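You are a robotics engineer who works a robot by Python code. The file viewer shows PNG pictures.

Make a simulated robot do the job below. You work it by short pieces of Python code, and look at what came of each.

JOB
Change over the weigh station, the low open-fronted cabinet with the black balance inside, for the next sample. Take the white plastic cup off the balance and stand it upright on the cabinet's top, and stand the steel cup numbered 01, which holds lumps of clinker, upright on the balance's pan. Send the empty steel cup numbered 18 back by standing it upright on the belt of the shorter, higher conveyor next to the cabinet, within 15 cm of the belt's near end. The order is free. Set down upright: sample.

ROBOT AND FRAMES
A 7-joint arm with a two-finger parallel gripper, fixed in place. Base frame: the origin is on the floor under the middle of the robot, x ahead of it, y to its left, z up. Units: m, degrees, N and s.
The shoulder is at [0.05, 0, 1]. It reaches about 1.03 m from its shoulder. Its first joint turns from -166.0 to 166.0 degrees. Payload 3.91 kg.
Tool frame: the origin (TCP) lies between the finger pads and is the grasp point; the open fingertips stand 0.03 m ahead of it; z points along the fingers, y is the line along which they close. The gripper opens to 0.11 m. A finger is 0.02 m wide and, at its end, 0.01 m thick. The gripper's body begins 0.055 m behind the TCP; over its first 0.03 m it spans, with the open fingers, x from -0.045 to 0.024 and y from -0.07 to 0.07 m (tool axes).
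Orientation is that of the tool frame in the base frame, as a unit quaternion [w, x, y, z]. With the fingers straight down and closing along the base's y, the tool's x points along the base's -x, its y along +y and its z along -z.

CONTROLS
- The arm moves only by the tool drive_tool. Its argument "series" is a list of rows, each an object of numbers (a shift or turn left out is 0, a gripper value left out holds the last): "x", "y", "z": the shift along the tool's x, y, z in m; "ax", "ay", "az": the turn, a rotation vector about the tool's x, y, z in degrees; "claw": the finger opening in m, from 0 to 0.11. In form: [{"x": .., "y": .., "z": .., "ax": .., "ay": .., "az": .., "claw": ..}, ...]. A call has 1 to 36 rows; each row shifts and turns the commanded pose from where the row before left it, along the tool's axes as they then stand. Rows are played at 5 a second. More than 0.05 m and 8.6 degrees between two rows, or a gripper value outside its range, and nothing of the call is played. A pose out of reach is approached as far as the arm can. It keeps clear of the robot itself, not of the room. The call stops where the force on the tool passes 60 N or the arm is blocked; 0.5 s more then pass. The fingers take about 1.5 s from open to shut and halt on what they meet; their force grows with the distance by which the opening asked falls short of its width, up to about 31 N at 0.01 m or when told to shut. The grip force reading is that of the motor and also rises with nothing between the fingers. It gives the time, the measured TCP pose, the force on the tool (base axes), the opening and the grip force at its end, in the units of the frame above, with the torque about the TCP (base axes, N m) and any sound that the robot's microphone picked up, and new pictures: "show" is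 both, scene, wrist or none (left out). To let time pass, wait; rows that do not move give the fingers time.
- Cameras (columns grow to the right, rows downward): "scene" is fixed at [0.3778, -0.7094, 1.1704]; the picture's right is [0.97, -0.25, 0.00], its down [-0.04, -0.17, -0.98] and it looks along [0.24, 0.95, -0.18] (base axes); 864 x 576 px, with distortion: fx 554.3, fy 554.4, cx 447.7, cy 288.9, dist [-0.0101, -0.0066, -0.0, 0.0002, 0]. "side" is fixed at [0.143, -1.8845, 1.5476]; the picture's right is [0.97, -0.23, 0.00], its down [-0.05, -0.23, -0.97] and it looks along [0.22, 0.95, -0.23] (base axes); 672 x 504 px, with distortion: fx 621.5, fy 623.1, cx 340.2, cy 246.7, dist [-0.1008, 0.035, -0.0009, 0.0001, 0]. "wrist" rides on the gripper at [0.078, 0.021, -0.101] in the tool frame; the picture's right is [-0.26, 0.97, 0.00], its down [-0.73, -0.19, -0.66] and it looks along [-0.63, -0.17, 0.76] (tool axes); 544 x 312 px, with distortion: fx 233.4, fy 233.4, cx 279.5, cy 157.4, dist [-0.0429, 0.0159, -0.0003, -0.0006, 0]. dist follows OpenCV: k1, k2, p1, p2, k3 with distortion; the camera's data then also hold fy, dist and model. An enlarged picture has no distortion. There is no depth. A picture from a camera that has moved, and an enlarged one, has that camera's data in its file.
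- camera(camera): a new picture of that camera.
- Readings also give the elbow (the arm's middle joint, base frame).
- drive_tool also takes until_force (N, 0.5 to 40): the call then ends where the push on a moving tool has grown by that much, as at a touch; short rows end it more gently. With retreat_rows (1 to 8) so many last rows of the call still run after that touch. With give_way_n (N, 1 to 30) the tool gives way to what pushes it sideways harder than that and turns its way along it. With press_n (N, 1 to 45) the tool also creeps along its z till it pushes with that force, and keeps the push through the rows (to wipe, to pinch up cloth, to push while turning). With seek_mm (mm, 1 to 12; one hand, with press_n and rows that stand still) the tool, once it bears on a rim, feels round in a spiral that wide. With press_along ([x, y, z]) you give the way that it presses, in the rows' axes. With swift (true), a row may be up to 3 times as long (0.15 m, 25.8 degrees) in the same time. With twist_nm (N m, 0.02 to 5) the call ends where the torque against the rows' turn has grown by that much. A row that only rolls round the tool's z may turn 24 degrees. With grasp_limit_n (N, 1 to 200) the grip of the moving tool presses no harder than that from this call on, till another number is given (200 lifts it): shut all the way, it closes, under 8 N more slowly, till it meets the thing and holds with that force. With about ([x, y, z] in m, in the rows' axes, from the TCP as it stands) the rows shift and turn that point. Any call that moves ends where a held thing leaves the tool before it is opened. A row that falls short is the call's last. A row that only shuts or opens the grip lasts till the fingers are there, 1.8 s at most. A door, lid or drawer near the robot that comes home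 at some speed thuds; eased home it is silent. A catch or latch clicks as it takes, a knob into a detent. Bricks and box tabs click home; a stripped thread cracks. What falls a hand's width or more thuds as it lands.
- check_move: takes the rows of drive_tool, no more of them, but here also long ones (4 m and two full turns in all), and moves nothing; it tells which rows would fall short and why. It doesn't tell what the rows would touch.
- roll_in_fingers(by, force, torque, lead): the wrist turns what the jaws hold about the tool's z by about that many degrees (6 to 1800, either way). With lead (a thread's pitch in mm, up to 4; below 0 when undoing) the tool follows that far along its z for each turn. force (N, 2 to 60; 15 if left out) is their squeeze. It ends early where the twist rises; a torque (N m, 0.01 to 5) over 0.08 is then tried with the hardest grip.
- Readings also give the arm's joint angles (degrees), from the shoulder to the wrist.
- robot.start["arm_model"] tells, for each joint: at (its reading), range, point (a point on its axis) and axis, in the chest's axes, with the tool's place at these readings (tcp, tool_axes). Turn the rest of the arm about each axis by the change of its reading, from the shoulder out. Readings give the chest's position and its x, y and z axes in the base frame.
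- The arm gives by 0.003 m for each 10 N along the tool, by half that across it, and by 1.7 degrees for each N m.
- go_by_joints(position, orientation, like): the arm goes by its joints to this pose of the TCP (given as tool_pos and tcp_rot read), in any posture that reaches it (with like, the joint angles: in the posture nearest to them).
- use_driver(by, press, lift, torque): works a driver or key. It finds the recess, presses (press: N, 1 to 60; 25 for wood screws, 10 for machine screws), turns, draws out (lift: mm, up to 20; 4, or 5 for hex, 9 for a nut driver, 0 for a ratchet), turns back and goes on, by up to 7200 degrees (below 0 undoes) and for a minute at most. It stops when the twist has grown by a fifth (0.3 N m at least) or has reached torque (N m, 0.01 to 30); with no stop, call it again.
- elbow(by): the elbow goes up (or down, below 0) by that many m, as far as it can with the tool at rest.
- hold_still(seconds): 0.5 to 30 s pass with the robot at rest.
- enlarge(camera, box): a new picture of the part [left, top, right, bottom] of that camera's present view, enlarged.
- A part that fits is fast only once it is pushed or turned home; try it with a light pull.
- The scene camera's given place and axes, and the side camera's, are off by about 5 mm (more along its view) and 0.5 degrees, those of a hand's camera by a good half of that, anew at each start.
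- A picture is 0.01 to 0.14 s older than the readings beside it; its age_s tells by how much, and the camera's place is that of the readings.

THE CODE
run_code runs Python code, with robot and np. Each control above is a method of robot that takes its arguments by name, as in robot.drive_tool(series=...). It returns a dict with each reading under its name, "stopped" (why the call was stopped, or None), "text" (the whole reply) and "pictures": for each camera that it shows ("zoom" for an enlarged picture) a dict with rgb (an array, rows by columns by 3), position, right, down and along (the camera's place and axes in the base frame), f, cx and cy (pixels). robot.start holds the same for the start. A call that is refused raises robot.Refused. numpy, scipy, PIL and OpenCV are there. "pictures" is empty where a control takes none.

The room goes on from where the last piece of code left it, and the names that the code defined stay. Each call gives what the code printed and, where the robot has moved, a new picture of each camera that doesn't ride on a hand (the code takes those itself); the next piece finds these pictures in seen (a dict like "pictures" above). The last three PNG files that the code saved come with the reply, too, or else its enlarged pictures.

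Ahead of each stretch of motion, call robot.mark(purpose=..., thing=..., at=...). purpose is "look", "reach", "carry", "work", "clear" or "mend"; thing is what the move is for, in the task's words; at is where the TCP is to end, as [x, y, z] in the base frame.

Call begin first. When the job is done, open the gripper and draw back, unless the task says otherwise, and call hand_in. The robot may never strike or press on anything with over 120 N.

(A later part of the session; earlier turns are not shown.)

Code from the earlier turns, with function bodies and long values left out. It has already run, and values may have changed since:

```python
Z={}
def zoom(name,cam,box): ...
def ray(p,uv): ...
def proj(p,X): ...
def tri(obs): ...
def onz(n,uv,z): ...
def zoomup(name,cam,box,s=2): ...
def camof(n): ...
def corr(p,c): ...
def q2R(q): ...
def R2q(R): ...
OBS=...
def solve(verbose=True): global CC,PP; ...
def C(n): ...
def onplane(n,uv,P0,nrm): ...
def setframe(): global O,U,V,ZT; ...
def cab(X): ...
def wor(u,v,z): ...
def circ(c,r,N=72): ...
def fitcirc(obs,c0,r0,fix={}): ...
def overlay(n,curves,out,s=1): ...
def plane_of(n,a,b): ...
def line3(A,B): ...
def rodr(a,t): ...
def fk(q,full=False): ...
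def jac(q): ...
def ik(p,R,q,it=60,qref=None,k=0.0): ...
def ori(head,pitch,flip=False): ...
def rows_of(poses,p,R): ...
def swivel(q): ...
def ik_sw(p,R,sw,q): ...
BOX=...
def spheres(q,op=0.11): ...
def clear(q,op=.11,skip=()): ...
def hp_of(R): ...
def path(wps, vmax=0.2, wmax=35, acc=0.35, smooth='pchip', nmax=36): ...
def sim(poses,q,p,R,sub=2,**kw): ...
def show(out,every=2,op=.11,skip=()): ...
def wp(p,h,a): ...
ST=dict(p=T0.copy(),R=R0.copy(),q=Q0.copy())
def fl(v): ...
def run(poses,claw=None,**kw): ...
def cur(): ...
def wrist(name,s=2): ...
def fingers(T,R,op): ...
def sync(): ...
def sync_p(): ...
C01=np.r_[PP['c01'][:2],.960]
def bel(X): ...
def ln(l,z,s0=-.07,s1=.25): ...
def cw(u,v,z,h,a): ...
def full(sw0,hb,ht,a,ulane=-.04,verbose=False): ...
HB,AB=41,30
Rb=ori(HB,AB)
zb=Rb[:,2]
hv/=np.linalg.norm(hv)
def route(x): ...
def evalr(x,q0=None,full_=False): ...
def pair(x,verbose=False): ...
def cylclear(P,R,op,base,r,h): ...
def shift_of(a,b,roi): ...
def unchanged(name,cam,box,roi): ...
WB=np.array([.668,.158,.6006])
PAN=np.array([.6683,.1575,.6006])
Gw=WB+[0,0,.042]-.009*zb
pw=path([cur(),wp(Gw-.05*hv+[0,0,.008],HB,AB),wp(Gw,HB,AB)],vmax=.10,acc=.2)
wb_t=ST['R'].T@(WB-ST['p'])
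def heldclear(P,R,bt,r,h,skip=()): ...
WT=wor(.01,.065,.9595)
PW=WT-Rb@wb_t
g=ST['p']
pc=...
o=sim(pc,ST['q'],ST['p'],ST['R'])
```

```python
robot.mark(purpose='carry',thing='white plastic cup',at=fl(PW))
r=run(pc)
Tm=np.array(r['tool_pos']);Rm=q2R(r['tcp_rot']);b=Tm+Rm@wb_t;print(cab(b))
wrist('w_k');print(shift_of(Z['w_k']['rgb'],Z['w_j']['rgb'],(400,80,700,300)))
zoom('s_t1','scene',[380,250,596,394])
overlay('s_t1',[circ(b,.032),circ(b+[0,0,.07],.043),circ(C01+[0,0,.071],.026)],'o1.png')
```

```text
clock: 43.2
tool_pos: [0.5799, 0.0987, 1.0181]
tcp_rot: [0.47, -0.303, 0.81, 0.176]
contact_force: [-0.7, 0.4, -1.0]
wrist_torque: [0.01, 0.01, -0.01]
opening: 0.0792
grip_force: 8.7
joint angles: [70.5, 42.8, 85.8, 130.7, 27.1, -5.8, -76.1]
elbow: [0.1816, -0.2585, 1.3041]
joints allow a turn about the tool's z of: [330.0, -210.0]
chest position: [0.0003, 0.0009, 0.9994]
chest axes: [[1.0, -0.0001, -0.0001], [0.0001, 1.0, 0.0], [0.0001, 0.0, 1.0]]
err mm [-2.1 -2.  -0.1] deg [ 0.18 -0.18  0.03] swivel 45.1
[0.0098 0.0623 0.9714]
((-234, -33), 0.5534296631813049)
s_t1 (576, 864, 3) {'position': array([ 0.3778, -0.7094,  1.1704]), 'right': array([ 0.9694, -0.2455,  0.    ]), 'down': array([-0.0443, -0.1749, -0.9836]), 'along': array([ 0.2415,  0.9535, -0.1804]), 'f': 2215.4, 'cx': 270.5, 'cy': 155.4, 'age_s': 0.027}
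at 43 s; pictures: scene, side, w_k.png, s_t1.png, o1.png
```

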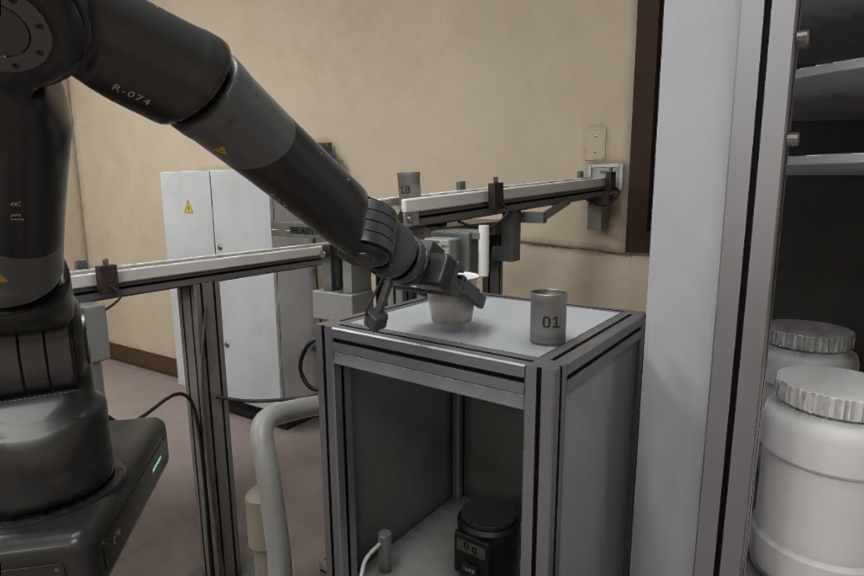

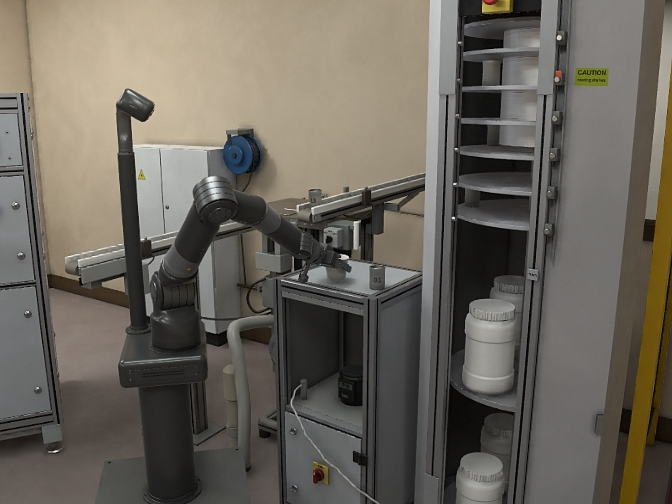

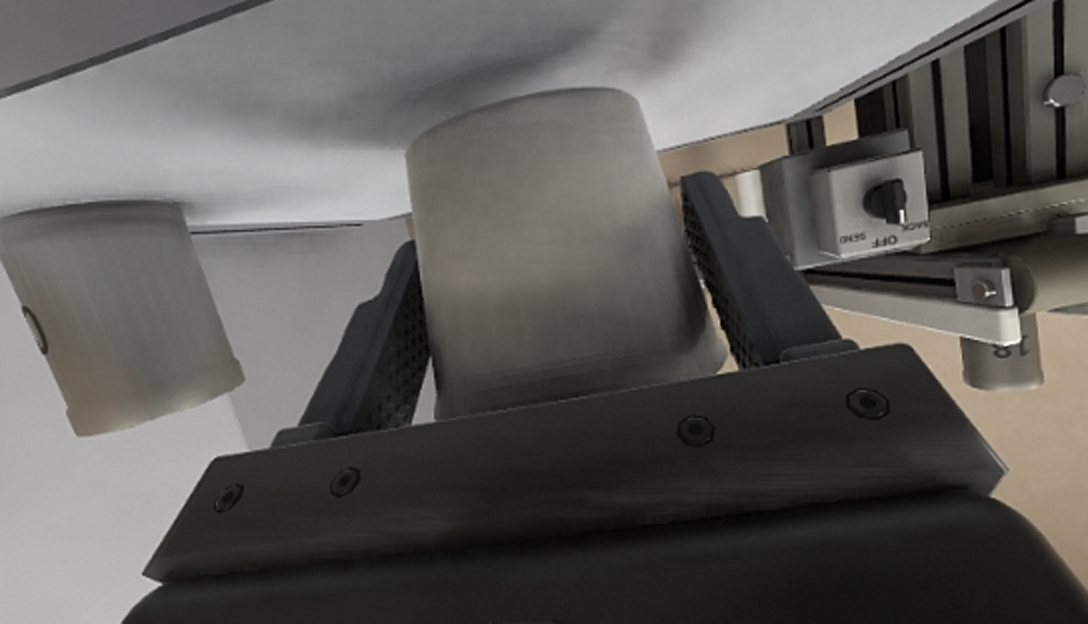

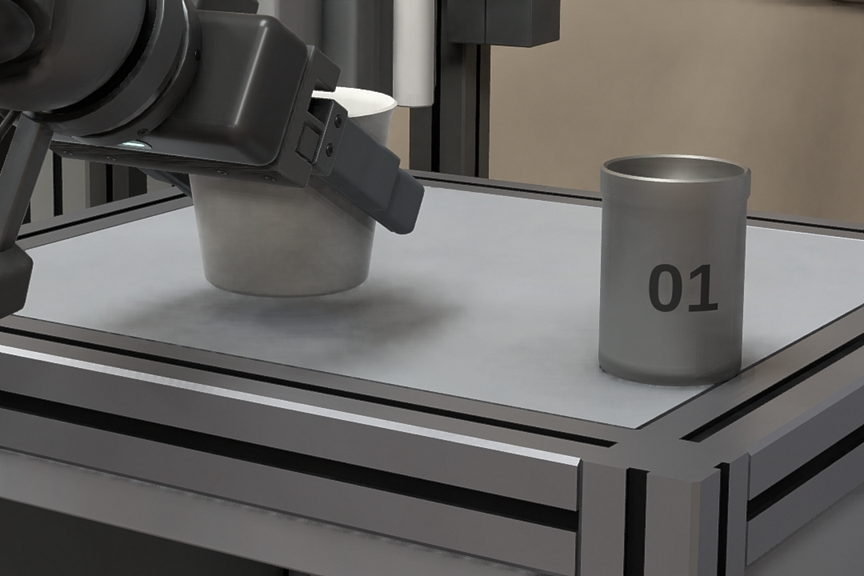

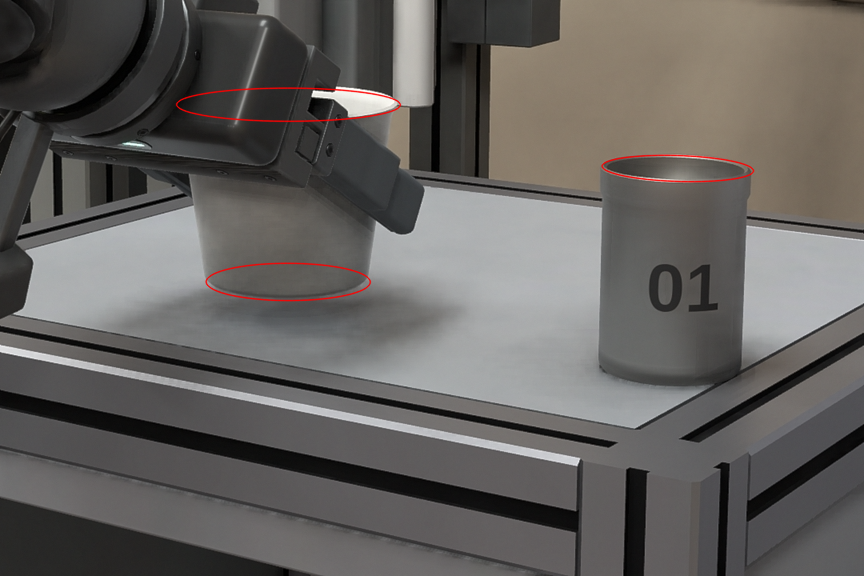

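```python
sync()
g=ST['p'].copy();Rn=ST['R'].copy()
zs=[-.004,-.0075,-.0095]+list(np.arange(-.0107,-.0181,-.0012))
r=run([(g+[0,0,z],Rn) for z in zs],until_force=3)
Tm=np.array(r['tool_pos']);Rm=q2R(r['tcp_rot']);b=Tm+Rm@wb_t;print(cab(b))
wrist('w_l')
zoom('s_t2','scene',[380,250,596,394]);
```

```text
clock: 45.4
tool_pos: [0.5807, 0.0999, 1.0041]
tcp_rot: [0.47, -0.303, 0.81, 0.176]
contact_force: [-0.1, 0.5, 1.3]
wrist_torque: [0.01, 0.02, -0.01]
opening: 0.0791
grip_force: 8.5
joint angles: [69.2, 44.7, 84.4, 131.2, 25.8, -7.7, -76.5]
elbow: [0.1929, -0.2656, 1.2959]
joints allow a turn about the tool's z of: [330.0, -200.0]
chest position: [0.0002, 0.0009, 0.9994]
chest axes: [[1.0, -0.0001, 0.0], [0.0001, 1.0, 0.0], [0.0, 0.0, 1.0]]
stopped in row 8: the force on the tool changed by as much as was asked; the commanded pose now lies on the row's line, as far along as the tool got
err mm [0.8 1.2 3.9] deg [0. 0. 0.] swivel 46.5
[0.0102 0.0637 0.9574]
s_t2 (576, 864, 3) {'position': array([ 0.3778, -0.7094,  1.1704]), 'right': array([ 0.9694, -0.2455,  0.    ]), 'down': array([-0.0443, -0.1749, -0.9836]), 'along': array([ 0.2415,  0.9535, -0.1804]), 'f': 2215.4, 'cx': 270.5, 'cy': 155.4, 'age_s': 0.027}
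at 45 s; pictures: scene, side, w_l.png, s_t2.png
```

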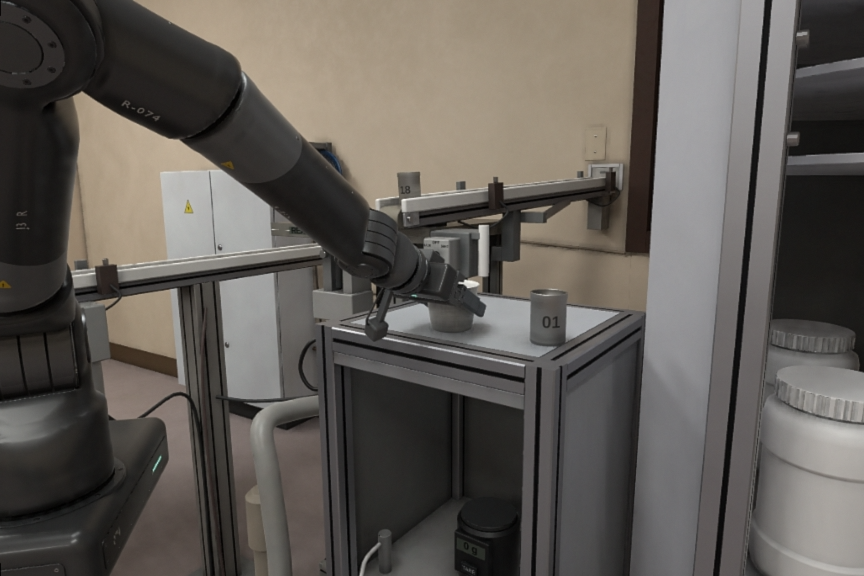

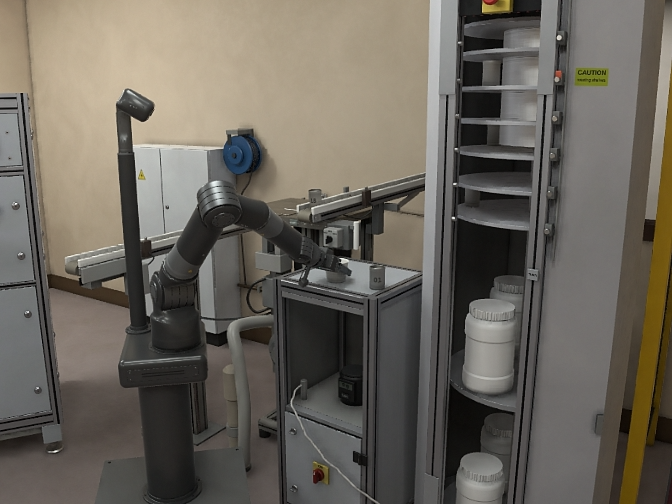

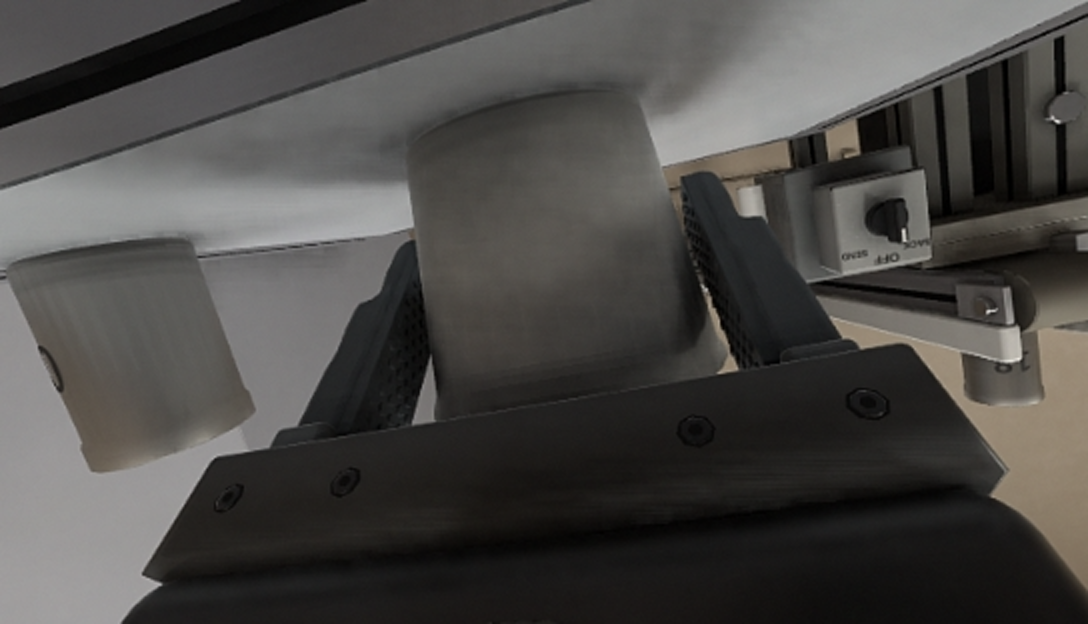

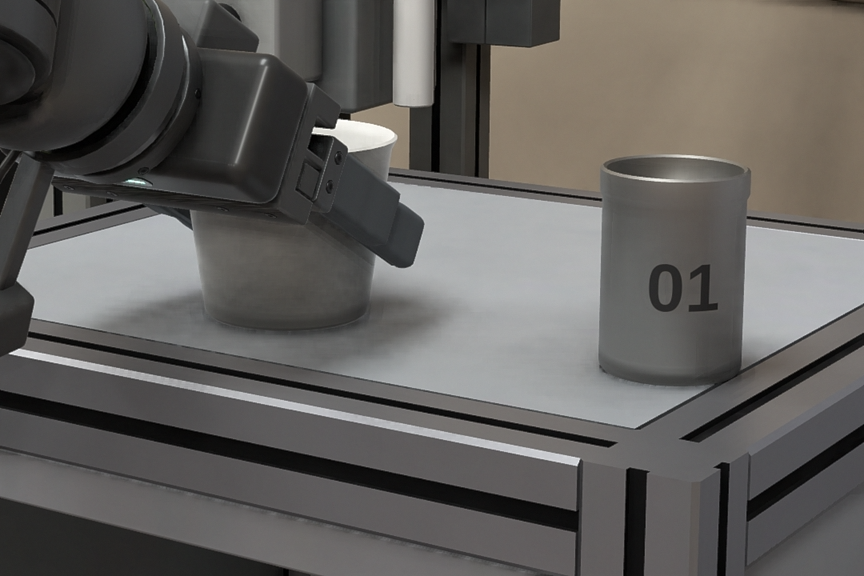

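```python
sync()
WTOP=ST['p']+ST['R']@wb_t;WTOP[2]=.959
C01=np.r_[PP['c01'][:2],.9595]
G01=C01+[0,0,.042]-.008*zb
PRE01=G01-.075*hv+[0,0,.022]
g=ST['p'].copy()
pp=path([cur(),wp(g-.045*hv+[0,0,.012],HB,AB),wp(g-.088*hv+[0,0,.026]-.012*U,HB,AB),wp((g+G01)/2-.105*hv+[0,0,.03],HB,AB),wp(PRE01-.012*hv+.012*U+[0,0,.004],HB,AB),wp(PRE01,HB,AB)],vmax=.14,acc=.3)
cl=np.interp(np.arange(len(pp)),[0,4,len(pp)-1],[.11,.11,.085])
o=sim(pp,ST['q'],ST['p'],ST['R'])
BOX.pop('c01',None)
for (P,R),(q,e),c in zip(pp,o,cl): print(cab(P).round(3),q.round(0),round(swivel(q)),clear(q,c),round(cylclear(P,R,c,WTOP,.043,.07),3),round(cylclear(P,R,c,C01,.026,.071),3))
assert min(cylclear(P,R,c,WTOP,.043,.07) for (P,R),c in zip(pp,cl))>.009
assert unchanged('s_t2','scene',[380,250,596,394],(590,145,760,390))
robot.mark(purpose='clear',thing='white plastic cup',at=fl(pp[3][0]))
r=None
poses=[(g,ST['R'],.11)]+[(P,R,c) for (P,R),c in zip(pp,cl)]
print(robot.check_move(series=rows_of(poses,ST['p'],ST['R']))['text'])
```

```text
[0.011 0.051 1.005] [ 70.  45.  85. 132.  26.  -7. -77.] 47 (0.023, 'top', 'finger') 0.012 0.066
[0.012 0.035 1.009] [ 74.  44.  87. 134.  26.  -6. -77.] 47 (0.027, 'top', 'finger') 0.011 0.067
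[0.01  0.01  1.016] [ 80.  44.  90. 136.  25.  -4. -77.] 47 (0.033, 'top', 'finger') 0.016 0.07
[ 0.006 -0.014  1.025] [ 86.  43.  94. 137.  25.  -1. -77.] 47 (0.042, 'top', 'finger') 0.027 0.078
[-0.007 -0.035  1.031] [ 91.  43.  95. 137.  24.   3. -78.] 47 (0.048, 'top', 'finger') 0.035 0.081
[-0.032 -0.043  1.033] [ 92.  44.  93. 134.  23.   6. -79.] 47 (0.05, 'top', 'finger') 0.033 0.073
[-0.058 -0.044  1.035] [ 91.  44.  90. 131.  22.   9. -79.] 47 (0.052, 'top', 'finger') 0.034 0.064
[-0.084 -0.042  1.035] [ 89.  45.  87. 127.  22.  12. -80.] 48 (0.052, 'top', 'finger') 0.039 0.058
[-0.11  -0.036  1.034] [ 86.  45.  84. 123.  21.  14. -80.] 48 (0.051, 'right', 'finger') 0.048 0.052
[-0.132 -0.024  1.032] [ 83.  46.  81. 119.  20.  16. -80.] 47 (0.049, 'right', 'finger') 0.059 0.047
[-0.144 -0.013  1.029] [ 80.  46.  79. 117.  20.  16. -80.] 47 (0.046, 'top', 'finger') 0.065 0.042
[-0.148 -0.009  1.027] [ 79.  46.  78. 116.  20.  16. -80.] 47 (0.044, 'top', 'finger') 0.069 0.04
shift (0, 0) 0.999
every row is in reach
at 45 s; pictures: scene, side, 092_zoom.png
```

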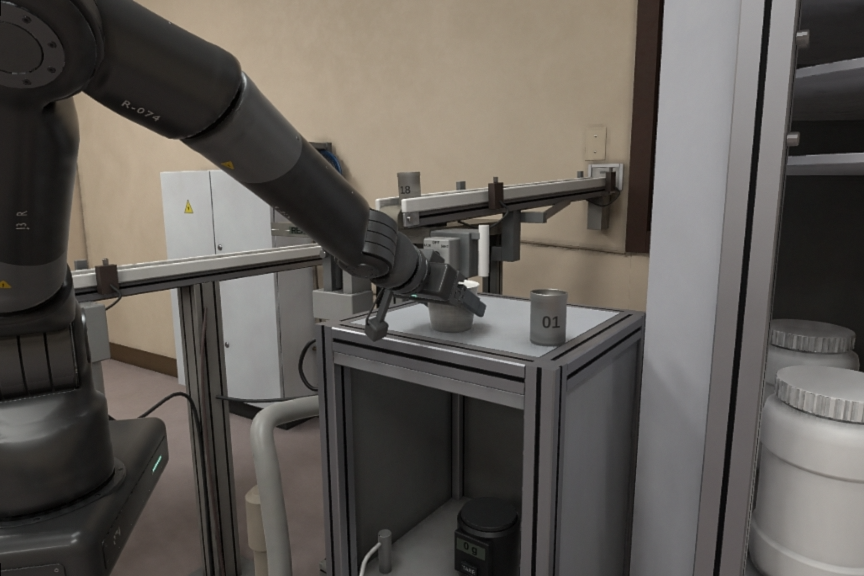

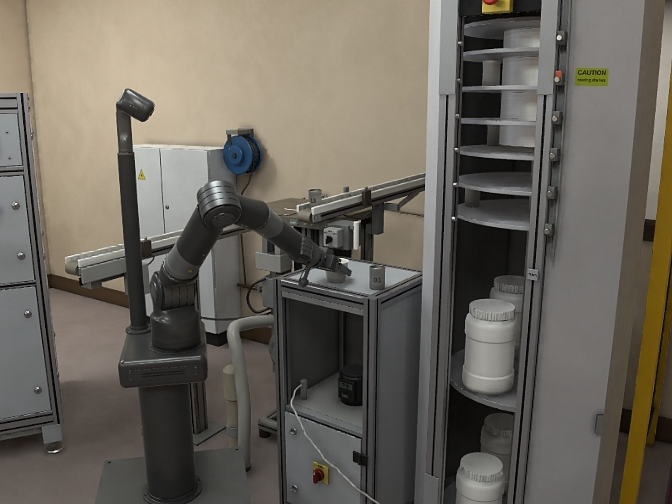

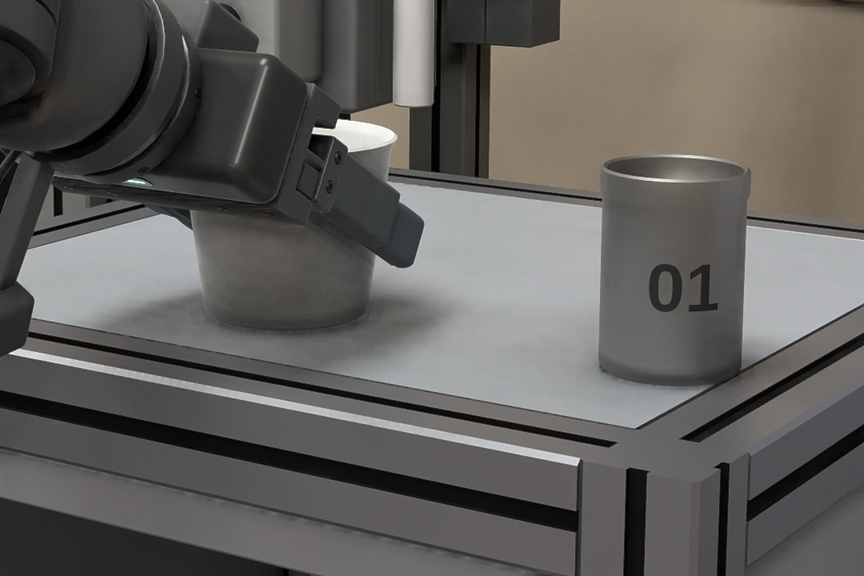

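```python
robot.mark(purpose='clear',thing='white plastic cup',at=fl(g))
r=run(poses[:1])
robot.mark(purpose='reach',thing='steel cup 01',at=fl(G01))
r=run(poses[1:])
wrist('w_m')
overlay('w_m',[circ(C01+[0,0,.071],.026),circ(C01,.0245),circ(WTOP,.032),circ(WTOP+[0,0,.07],.043)],'o1.png')
zoom('s_t3','scene',[400,250,616,394]);
```

```text
clock: 46.4
tool_pos: [0.5802, 0.0996, 1.0039]
tcp_rot: [0.47, -0.303, 0.81, 0.176]
contact_force: [-1.2, -0.6, 0.2]
mean force: [-0.05, -0.15, 0.46]
wrist_torque: [-0.02, -0.01, -0.02]
opening: 0.1099
grip_force: 0.2
joint angles: [69.3, 44.8, 84.5, 131.3, 25.8, -7.7, -76.5]
elbow: [0.1902, -0.2657, 1.2959]
joints allow a turn about the tool's z of: [330.0, -200.0]
chest position: [0.0002, 0.0009, 0.9994]
chest axes: [[1.0, -0.0001, 0.0], [0.0001, 1.0, 0.0], [0.0, 0.0, 1.0]]
err mm [-0.5 -0.3 -0.2] deg [0. 0. 0.] swivel 46.6
clock: 49.3
tool_pos: [0.6342, -0.0633, 1.0275]
tcp_rot: [0.468, -0.3, 0.813, 0.174]
contact_force: [0.2, -0.9, 0.4]
wrist_torque: [0.02, 0.01, -0.01]
opening: 0.086
grip_force: 0.1
joint angles: [79.1, 46.6, 78.4, 116.2, 18.0, 15.8, -78.1]
elbow: [0.1462, -0.2963, 1.284]
joints allow a turn about the tool's z of: [290.0, -170.0]
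chest position: [0.0002, 0.0009, 0.9994]
chest axes: [[1.0, -0.0001, 0.0], [0.0001, 1.0, 0.0], [0.0, 0.0, 1.0]]
err mm [-0.7 -1.1  0. ] deg [ 0.03  0.16 -0.42] swivel 47.5
s_t3 (576, 864, 3) {'position': array([ 0.3778, -0.7094,  1.1704]), 'right': array([ 0.9694, -0.2455,  0.    ]), 'down': array([-0.0443, -0.1749, -0.9836]), 'along': array([ 0.2415,  0.9535, -0.1804]), 'f': 2214.6, 'cx': 190.7, 'cy': 155.5, 'age_s': 0.031}
at 49 s; pictures: scene, side, w_m.png, o1.png, s_t3.png
```

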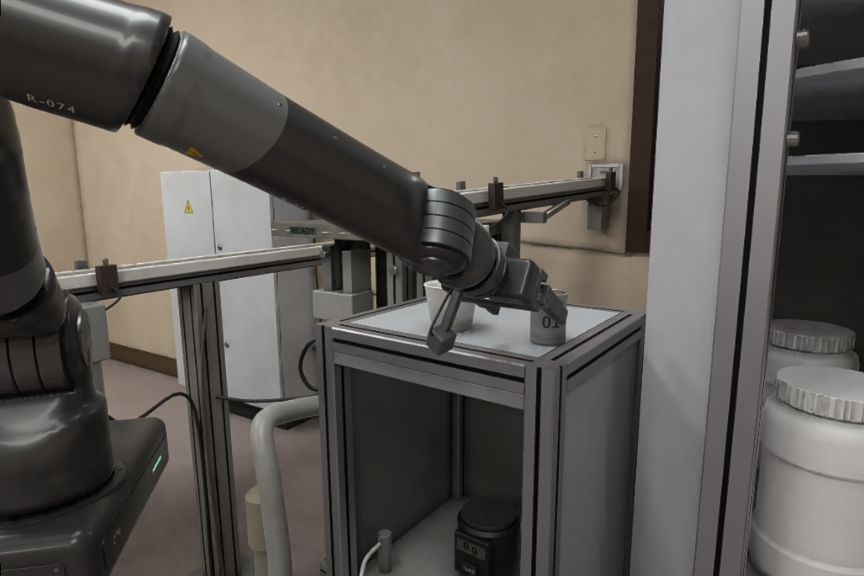

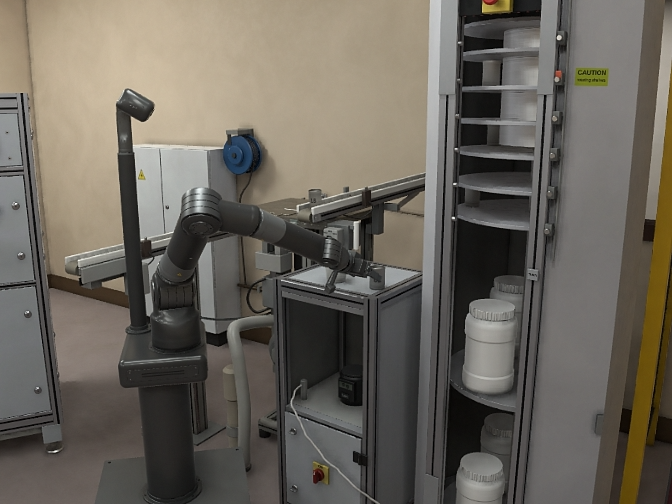

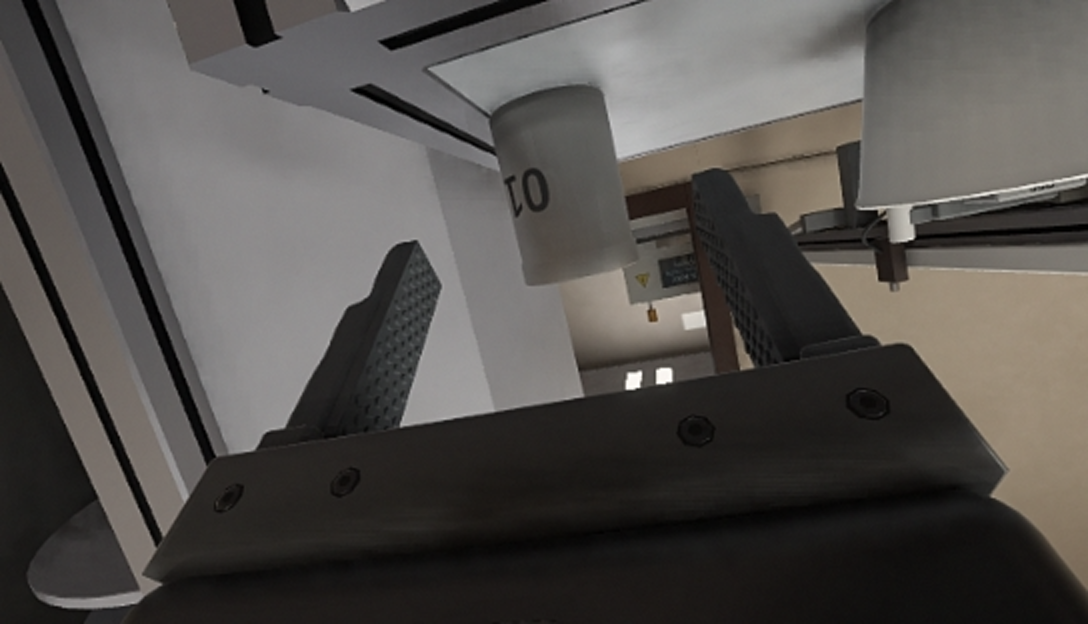

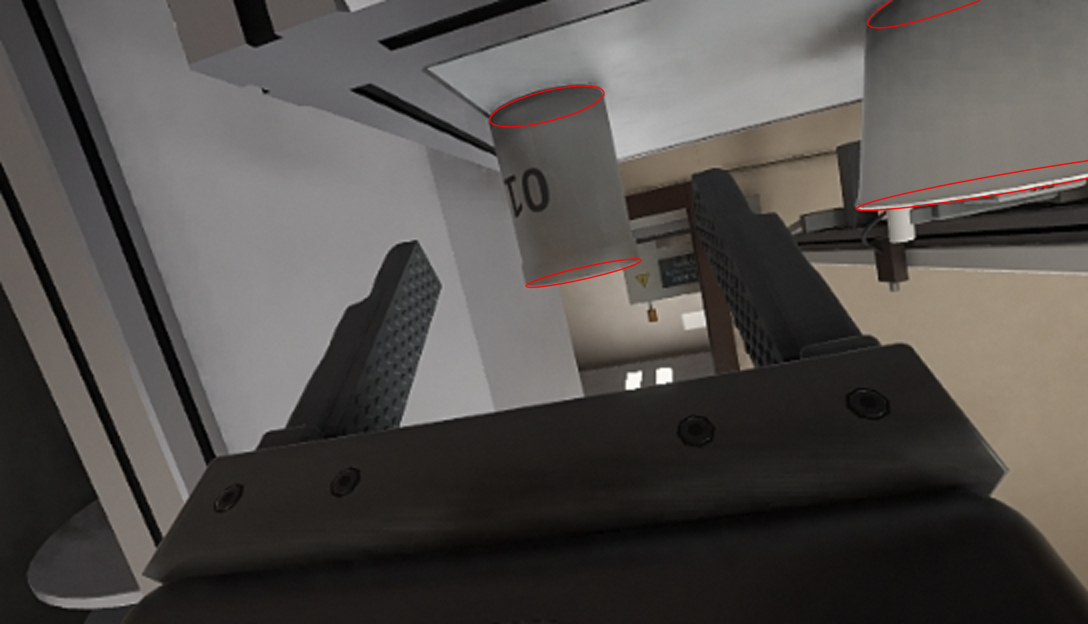

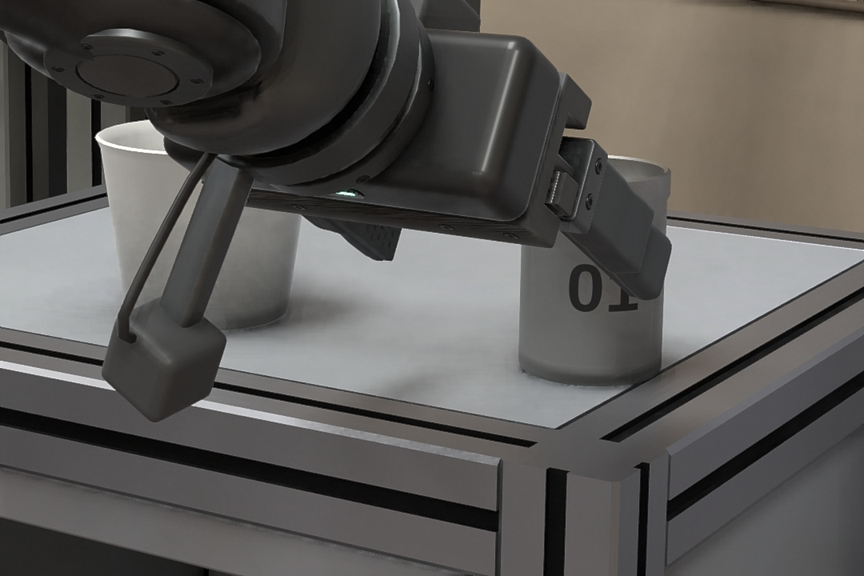

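```python
assert unchanged('s_t3','scene',[400,250,616,394],(510,310,675,392))
wrist('w_m2');s,v=shift_of(Z['w_m2']['rgb'],Z['w_m']['rgb'],(485,80,640,290));print(s,v);assert max(map(abs,s))<=1
sync()
G01=C01+[0,0,.042]-.008*zb-.0005*U
pg=path([cur(),wp(G01,HB,AB)],vmax=.10,acc=.25)
poses=[(P,R,.085) for P,R in pg[:-1]]+[(G01,Rb,.075),(G01,Rb,0.0)]
r=run(poses,grasp_limit_n=22)
wrist('w_n')
zoom('s_t4','scene',[400,250,616,394]);
```

```text
shift (0, 0) 0.999
(0, 0) 0.9995514154434204
clock: 53.0
tool_pos: [0.6912, -0.0123, 1.0069]
tcp_rot: [0.47, -0.305, 0.81, 0.175]
contact_force: [0.2, 1.1, 1.3]
wrist_torque: [0.02, 0.0, 0.0]
opening: 0.0508
grip_force: 18.3
joint angles: [65.4, 49.0, 71.8, 110.1, 17.1, 11.1, -76.3]
elbow: [0.2184, -0.2796, 1.2637]
joints allow a turn about the tool's z of: [290.0, -170.0]
chest position: [0.0002, 0.0009, 0.9994]
chest axes: [[1.0, -0.0001, 0.0], [0.0001, 1.0, 0.0], [0.0, 0.0, 1.0]]
err mm [-0.7  1.   1.4] deg [-0.02 -0.26  0.16] swivel 47.1
s_t4 (576, 864, 3) {'position': array([ 0.3778, -0.7094,  1.1704]), 'right': array([ 0.9694, -0.2455,  0.    ]), 'down': array([-0.0443, -0.1749, -0.9836]), 'along': array([ 0.2415,  0.9535, -0.1804]), 'f': 2214.6, 'cx': 190.7, 'cy': 155.5, 'age_s': 0.027}
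at 53 s; pictures: scene, side, w_m2.png, w_n.png, s_t4.png
```

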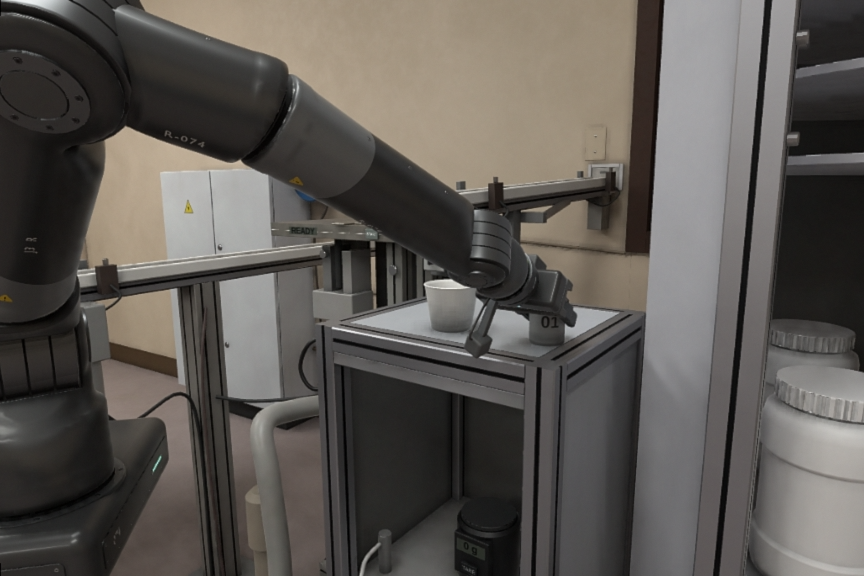

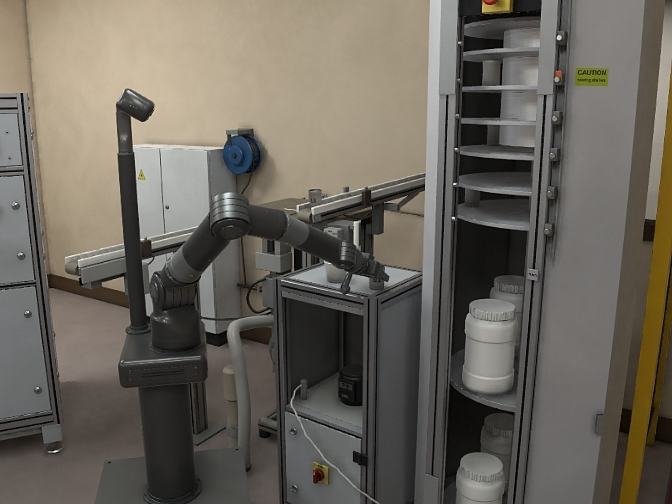

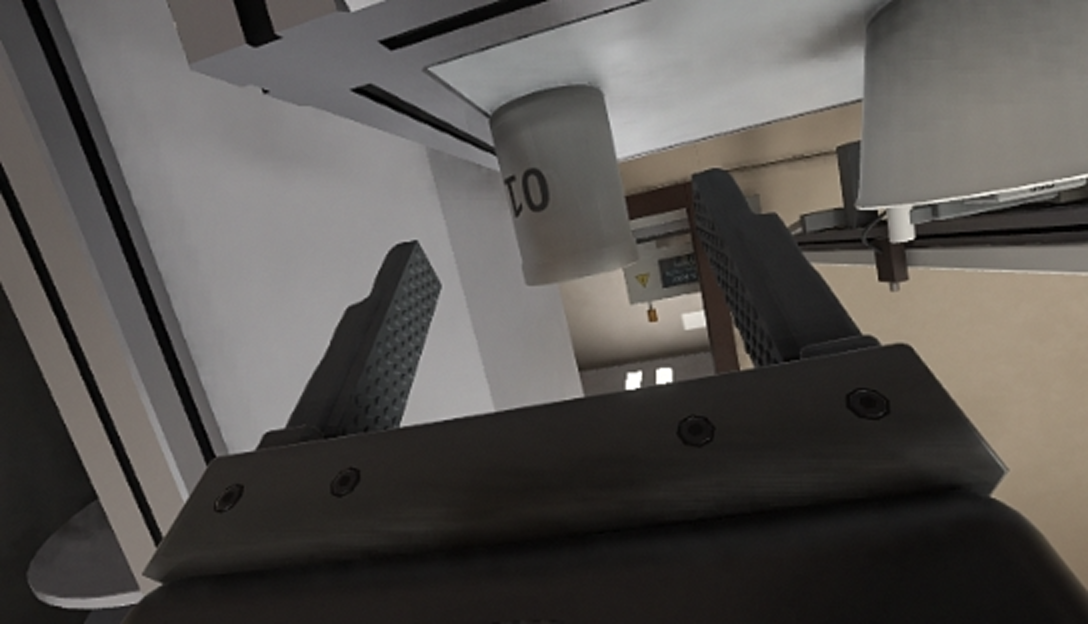

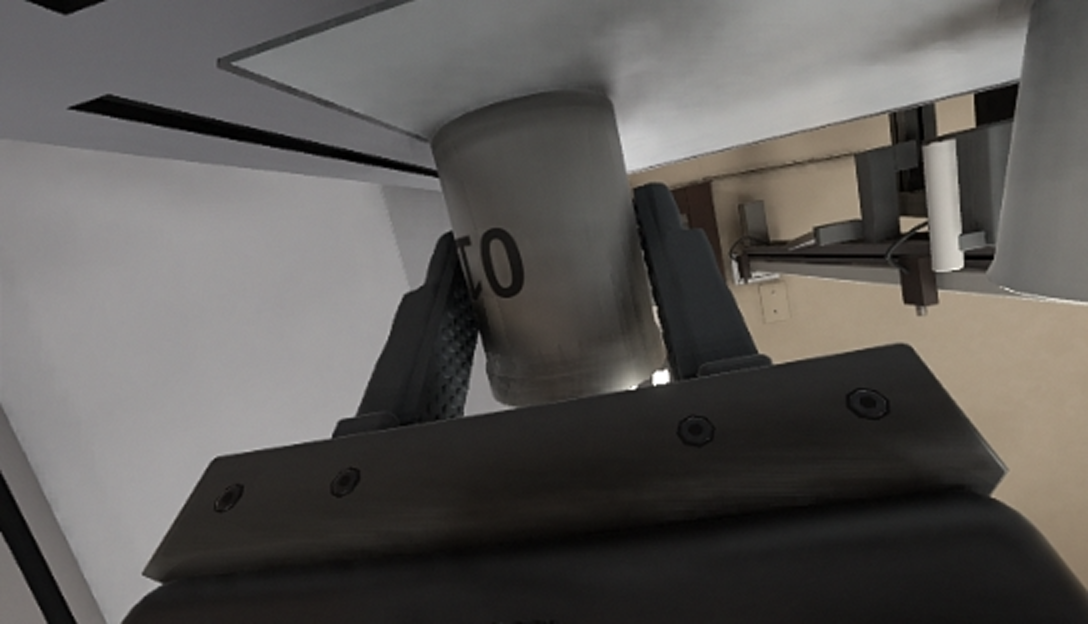

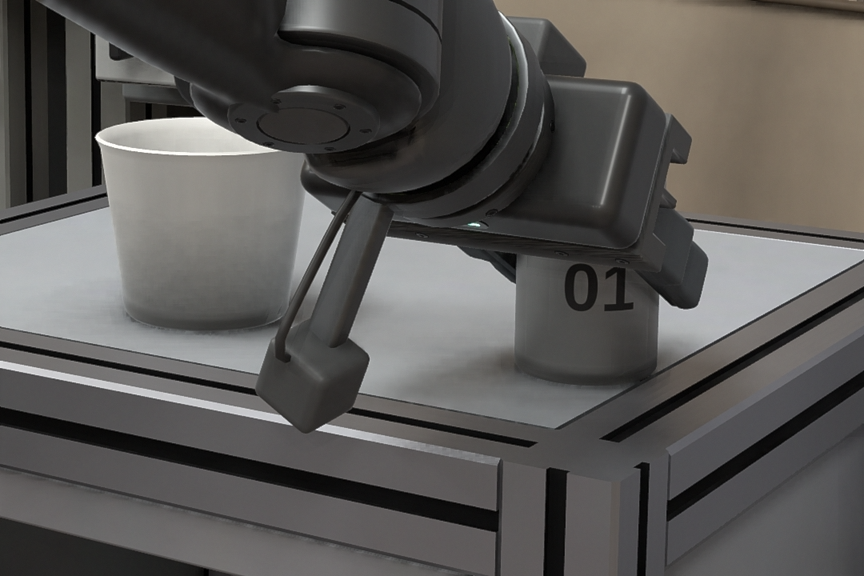

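```python
zoom('s_pan','scene',[400,430,580,576])
overlay('s_pan',[circ(PAN,.0497),circ(PAN,.001)],'o1.png')
sync()
c1_t=ST['R'].T@(C01-ST['p']);c1_t[1]=0;print(c1_t)
P01=PAN-Rb@c1_t
g=ST['p'].copy()
BOX['wcup']=((-.035,.02,.959),(.055,.108,1.03))
pc=path([cur(),wp(g+[0,0,.02]-.008*hv,HB,AB),wp(g+[0,0,.036]-.075*hv+.005*U,HB,AB),cw(-.112,-.085,1.03,HB,AB),cw(-.085,-.118,.97,HB,AB),cw(-.055,-.118,.86,HB,AB),cw(-.02,-.065,.74,HB,AB),wp(P01+[0,0,.04]-.08*hv,HB,AB),wp(P01+[0,0,.024]-.018*hv,HB,AB),wp(P01+[0,0,.012],HB,AB)],vmax=.15,acc=.22)
o=sim(pc,ST['q'],ST['p'],ST['R'])
for (P,R),(q,e) in zip(pc,o): print(cab(P).round(3),q.round(0),round(swivel(q)),clear(q,.051),clear(q,.051,skip=('finger','body','cam','flange'))[0],heldclear(P,R,c1_t,.026,.071))
print(len(pc),robot.check_move(series=rows_of(pc,ST['p'],ST['R']))['text'])
```

```text
s_pan (576, 864, 3) {'position': array([ 0.3778, -0.7094,  1.1704]), 'right': array([ 0.9694, -0.2455,  0.    ]), 'down': array([-0.0443, -0.1749, -0.9836]), 'along': array([ 0.2415,  0.9535, -0.1804]), 'f': 2171.4, 'cx': 265.7, 'cy': -553.0, 'age_s': 0.027}
[0.0378 0.     0.0294]
[-0.147  0.065  1.012] [ 66.  48.  72. 110.  17.  12. -76.] 47 (0.029, 'right', 'finger') 0.114 (0.004, 'top')
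[-0.147  0.06   1.024] [ 67.  47.  73. 110.  18.  13. -75.] 46 (0.041, 'top', 'cam') 0.128 (0.017, 'right')
[-0.147  0.041  1.035] [ 70.  46.  75. 111.  18.  15. -75.] 46 (0.052, 'top', 'finger') 0.146 (0.028, 'right')
[-0.146  0.013  1.041] [ 76.  45.  78. 114.  18.  16. -76.] 46 (0.058, 'top', 'finger') 0.166 (0.034, 'right')
[-0.14  -0.017  1.043] [ 81.  45.  81. 117.  18.  17. -77.] 47 (0.06, 'right', 'finger') 0.185 (0.035, 'top')
[-0.131 -0.045  1.04 ] [ 87.  46.  83. 121.  18.  17. -79.] 48 (0.057, 'top', 'finger') 0.202 (0.033, 'top')
[-0.12  -0.072  1.035] [ 92.  46.  86. 124.  18.  18. -80.] 49 (0.053, 'top', 'finger') 0.218 (0.027, 'top')
[-0.105 -0.094  1.022] [ 96.  48.  87. 128.  17.  16. -81.] 51 (0.049, 'top', 'finger') 0.228 (0.025, 'top')
[-0.093 -0.108  0.998] [ 98.  50.  87. 132.  16.  14. -83.] 52 (0.042, 'top', 'finger') 0.227 (0.034, 'top')
[-0.085 -0.118  0.971] [ 98.  53.  84. 134.  15.  11. -86.] 54 (0.045, 'top', 'finger') 0.223 (0.043, 'top')
[-0.078 -0.122  0.942] [ 97.  56.  81. 136.  13.   8. -88.] 56 (0.049, 'top', 'finger') 0.217 (0.048, 'top')
[-0.07  -0.124  0.914] [ 95.  59.  78. 138.  11.   5. -90.] 57 (0.05, 'top', 'finger') 0.21 (0.049, 'top')
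[-0.061 -0.122  0.885] [ 93.  63.  75. 139.   9.   1. -92.] 59 (0.054, 'top', 'finger') 0.204 (0.047, 'top')
[-0.054 -0.117  0.856] [ 91.  66.  71. 140.   7.  -2. -94.] 61 (0.066, 'top', 'finger') 0.198 (0.047, 'top')
[-0.048 -0.11   0.828] [ 89.  70.  68. 139.   5.  -6. -95.] 63 (0.084, 'top', 'finger') 0.19 (0.06, 'top')
[-0.041 -0.1    0.8  ] [ 86.  74.  65. 139.   4.  -9. -97.] 64 (0.092, 'right', 'finger') 0.181 (0.08, 'top')
[-0.033 -0.088  0.774] [ 83.  78.  62. 138.   2. -12. -98.] 67 (0.093, 'top', 'body') 0.17 (0.103, 'top')
[-0.025 -0.073  0.75 ] [  81.   82.   60.  137.    0.  -15. -100.] 69 (0.098, 'top', 'body') 0.159 (0.12, 'right')
[-0.015 -0.053  0.73 ] [  77.   85.   59.  135.   -0.  -19. -100.] 71 (0.095, 'right', 'body') 0.145 (0.127, 'right')
[-0.01  -0.026  0.718] [  73.   88.   59.  133.   -0.  -21. -100.] 72 (0.088, 'right', 'body') 0.125 (0.104, 'bal')
[-0.007  0.002  0.708] [  68.   89.   59.  130.    0.  -23. -100.] 74 (0.086, 'right', 'body') 0.106 (0.077, 'bal')
[-0.006  0.031  0.7  ] [ 64.  91.  59. 127.   1. -24. -99.] 75 (0.082, 'bal', 'finger') 0.088 (0.055, 'bal')
[-0.005  0.06   0.692] [ 60.  92.  60. 123.   2. -25. -99.] 76 (0.067, 'bal', 'finger') 0.075 (0.043, 'bal')
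[-0.003  0.089  0.684] [ 56.  93.  61. 120.   3. -25. -99.] 76 (0.059, 'bal', 'finger') 0.068 (0.035, 'bal')
[-0.004  0.117  0.678] [ 52.  94.  61. 116.   4. -25. -99.] 77 (0.053, 'bal', 'finger') 0.066 (0.028, 'bal')
[-0.004  0.139  0.671] [ 50.  95.  62. 113.   4. -25. -98.] 77 (0.046, 'bal', 'finger') 0.066 (0.021, 'bal')
[-0.004  0.15   0.663] [ 48.  96.  62. 111.   4. -25. -98.] 78 (0.038, 'bal', 'finger') 0.068 (0.014, 'bal')
[-0.004  0.154  0.66 ] [ 48.  96.  62. 110.   4. -24. -98.] 78 (0.035, 'bal', 'finger') 0.069 (0.011, 'bal')
28 every row is in reach
at 53 s; pictures: scene, side, s_pan.png, o1.png
```

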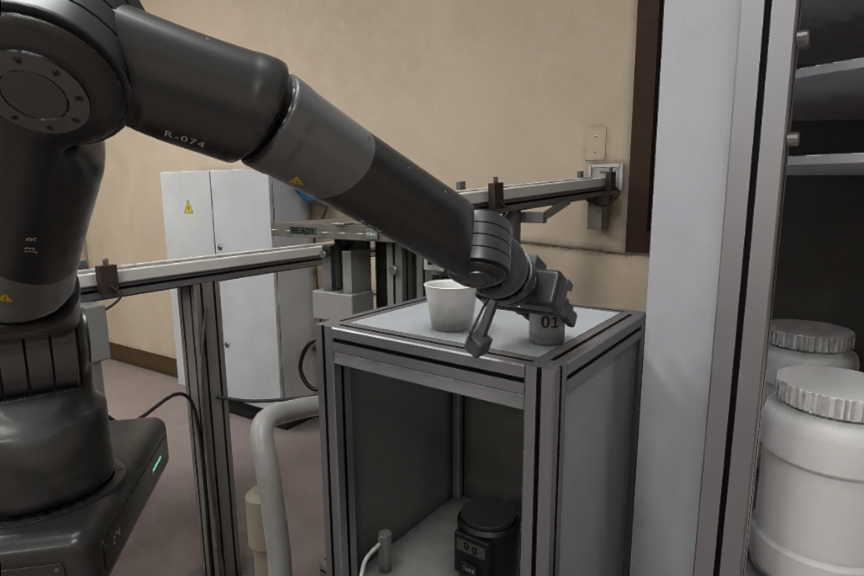

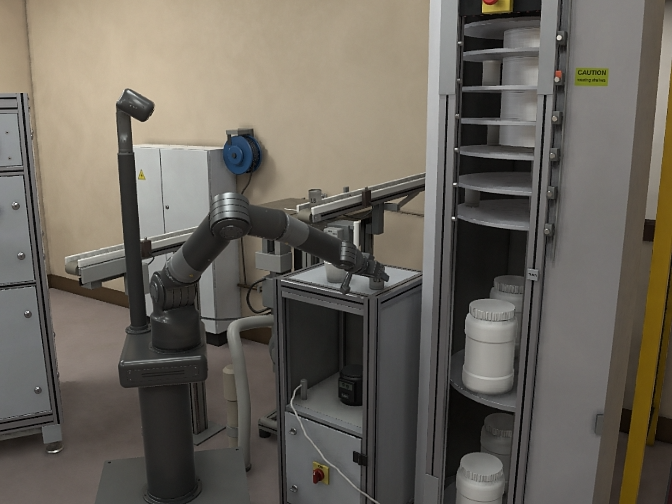

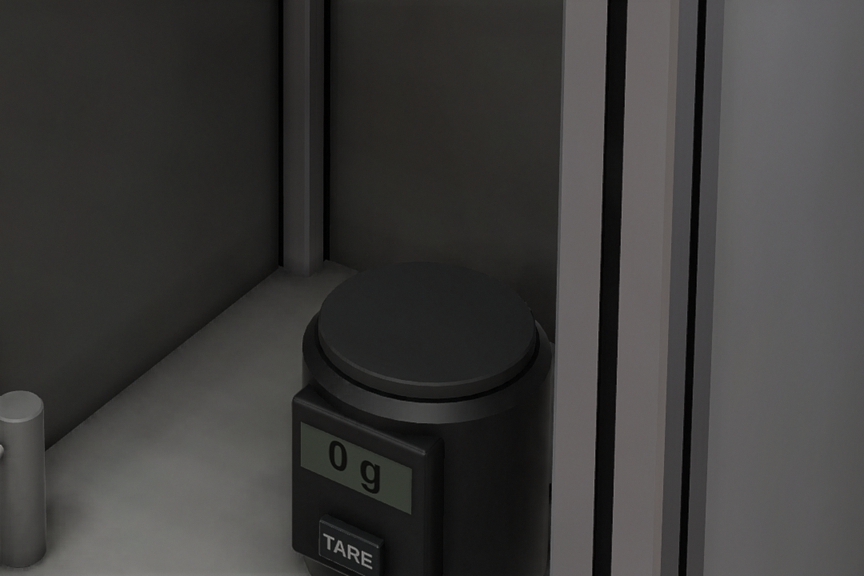

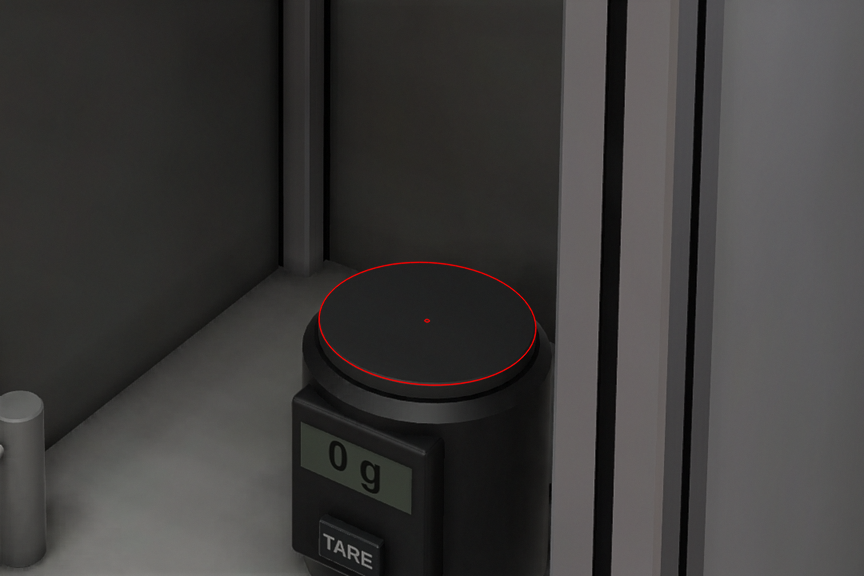

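```python
robot.mark(purpose='carry',thing='steel cup 01',at=fl(P01))
r=run(pc)
Tm=np.array(r['tool_pos']);Rm=q2R(r['tcp_rot']);b=Tm+Rm@c1_t;print(b-PAN,clear(ST['q'],.051,skip=('finger','body','cam','flange')))
wrist('w_o')
overlay('w_o',[circ(PAN,.0497),circ(b,.0245)],'o1.png')
zoom('s_p2','scene',[400,430,580,576]);
```

```text
clock: 59.0
tool_pos: [0.6639, 0.1534, 0.6599]
tcp_rot: [0.468, -0.303, 0.811, 0.176]
contact_force: [0.0, -0.8, -2.8]
wrist_torque: [-0.01, 0.04, 0.0]
opening: 0.0508
grip_force: 18.3
joint angles: [48.0, 97.1, 62.4, 109.9, 5.3, -24.4, -100.6]
elbow: [0.3524, -0.2846, 0.9304]
joints allow a turn about the tool's z of: [320.0, -260.0]
chest position: [0.0003, 0.0009, 0.9994]
chest axes: [[1.0, -0.0001, -0.0001], [0.0001, 1.0, 0.0], [0.0001, 0.0, 1.0]]
err mm [ 0.6  0.2 -0.1] deg [0.09 0.06 0.03] swivel 78.7
[0.0005 0.0003 0.0119] (0.069, 'top', 'fore')
s_p2 (576, 864, 3) {'position': array([ 0.3778, -0.7094,  1.1704]), 'right': array([ 0.9694, -0.2455,  0.    ]), 'down': array([-0.0443, -0.1749, -0.9836]), 'along': array([ 0.2415,  0.9535, -0.1804]), 'f': 2171.4, 'cx': 265.7, 'cy': -553.0, 'age_s': 0.047}
at 59 s; pictures: scene, side, w_o.png, o1.png, s_p2.png
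```

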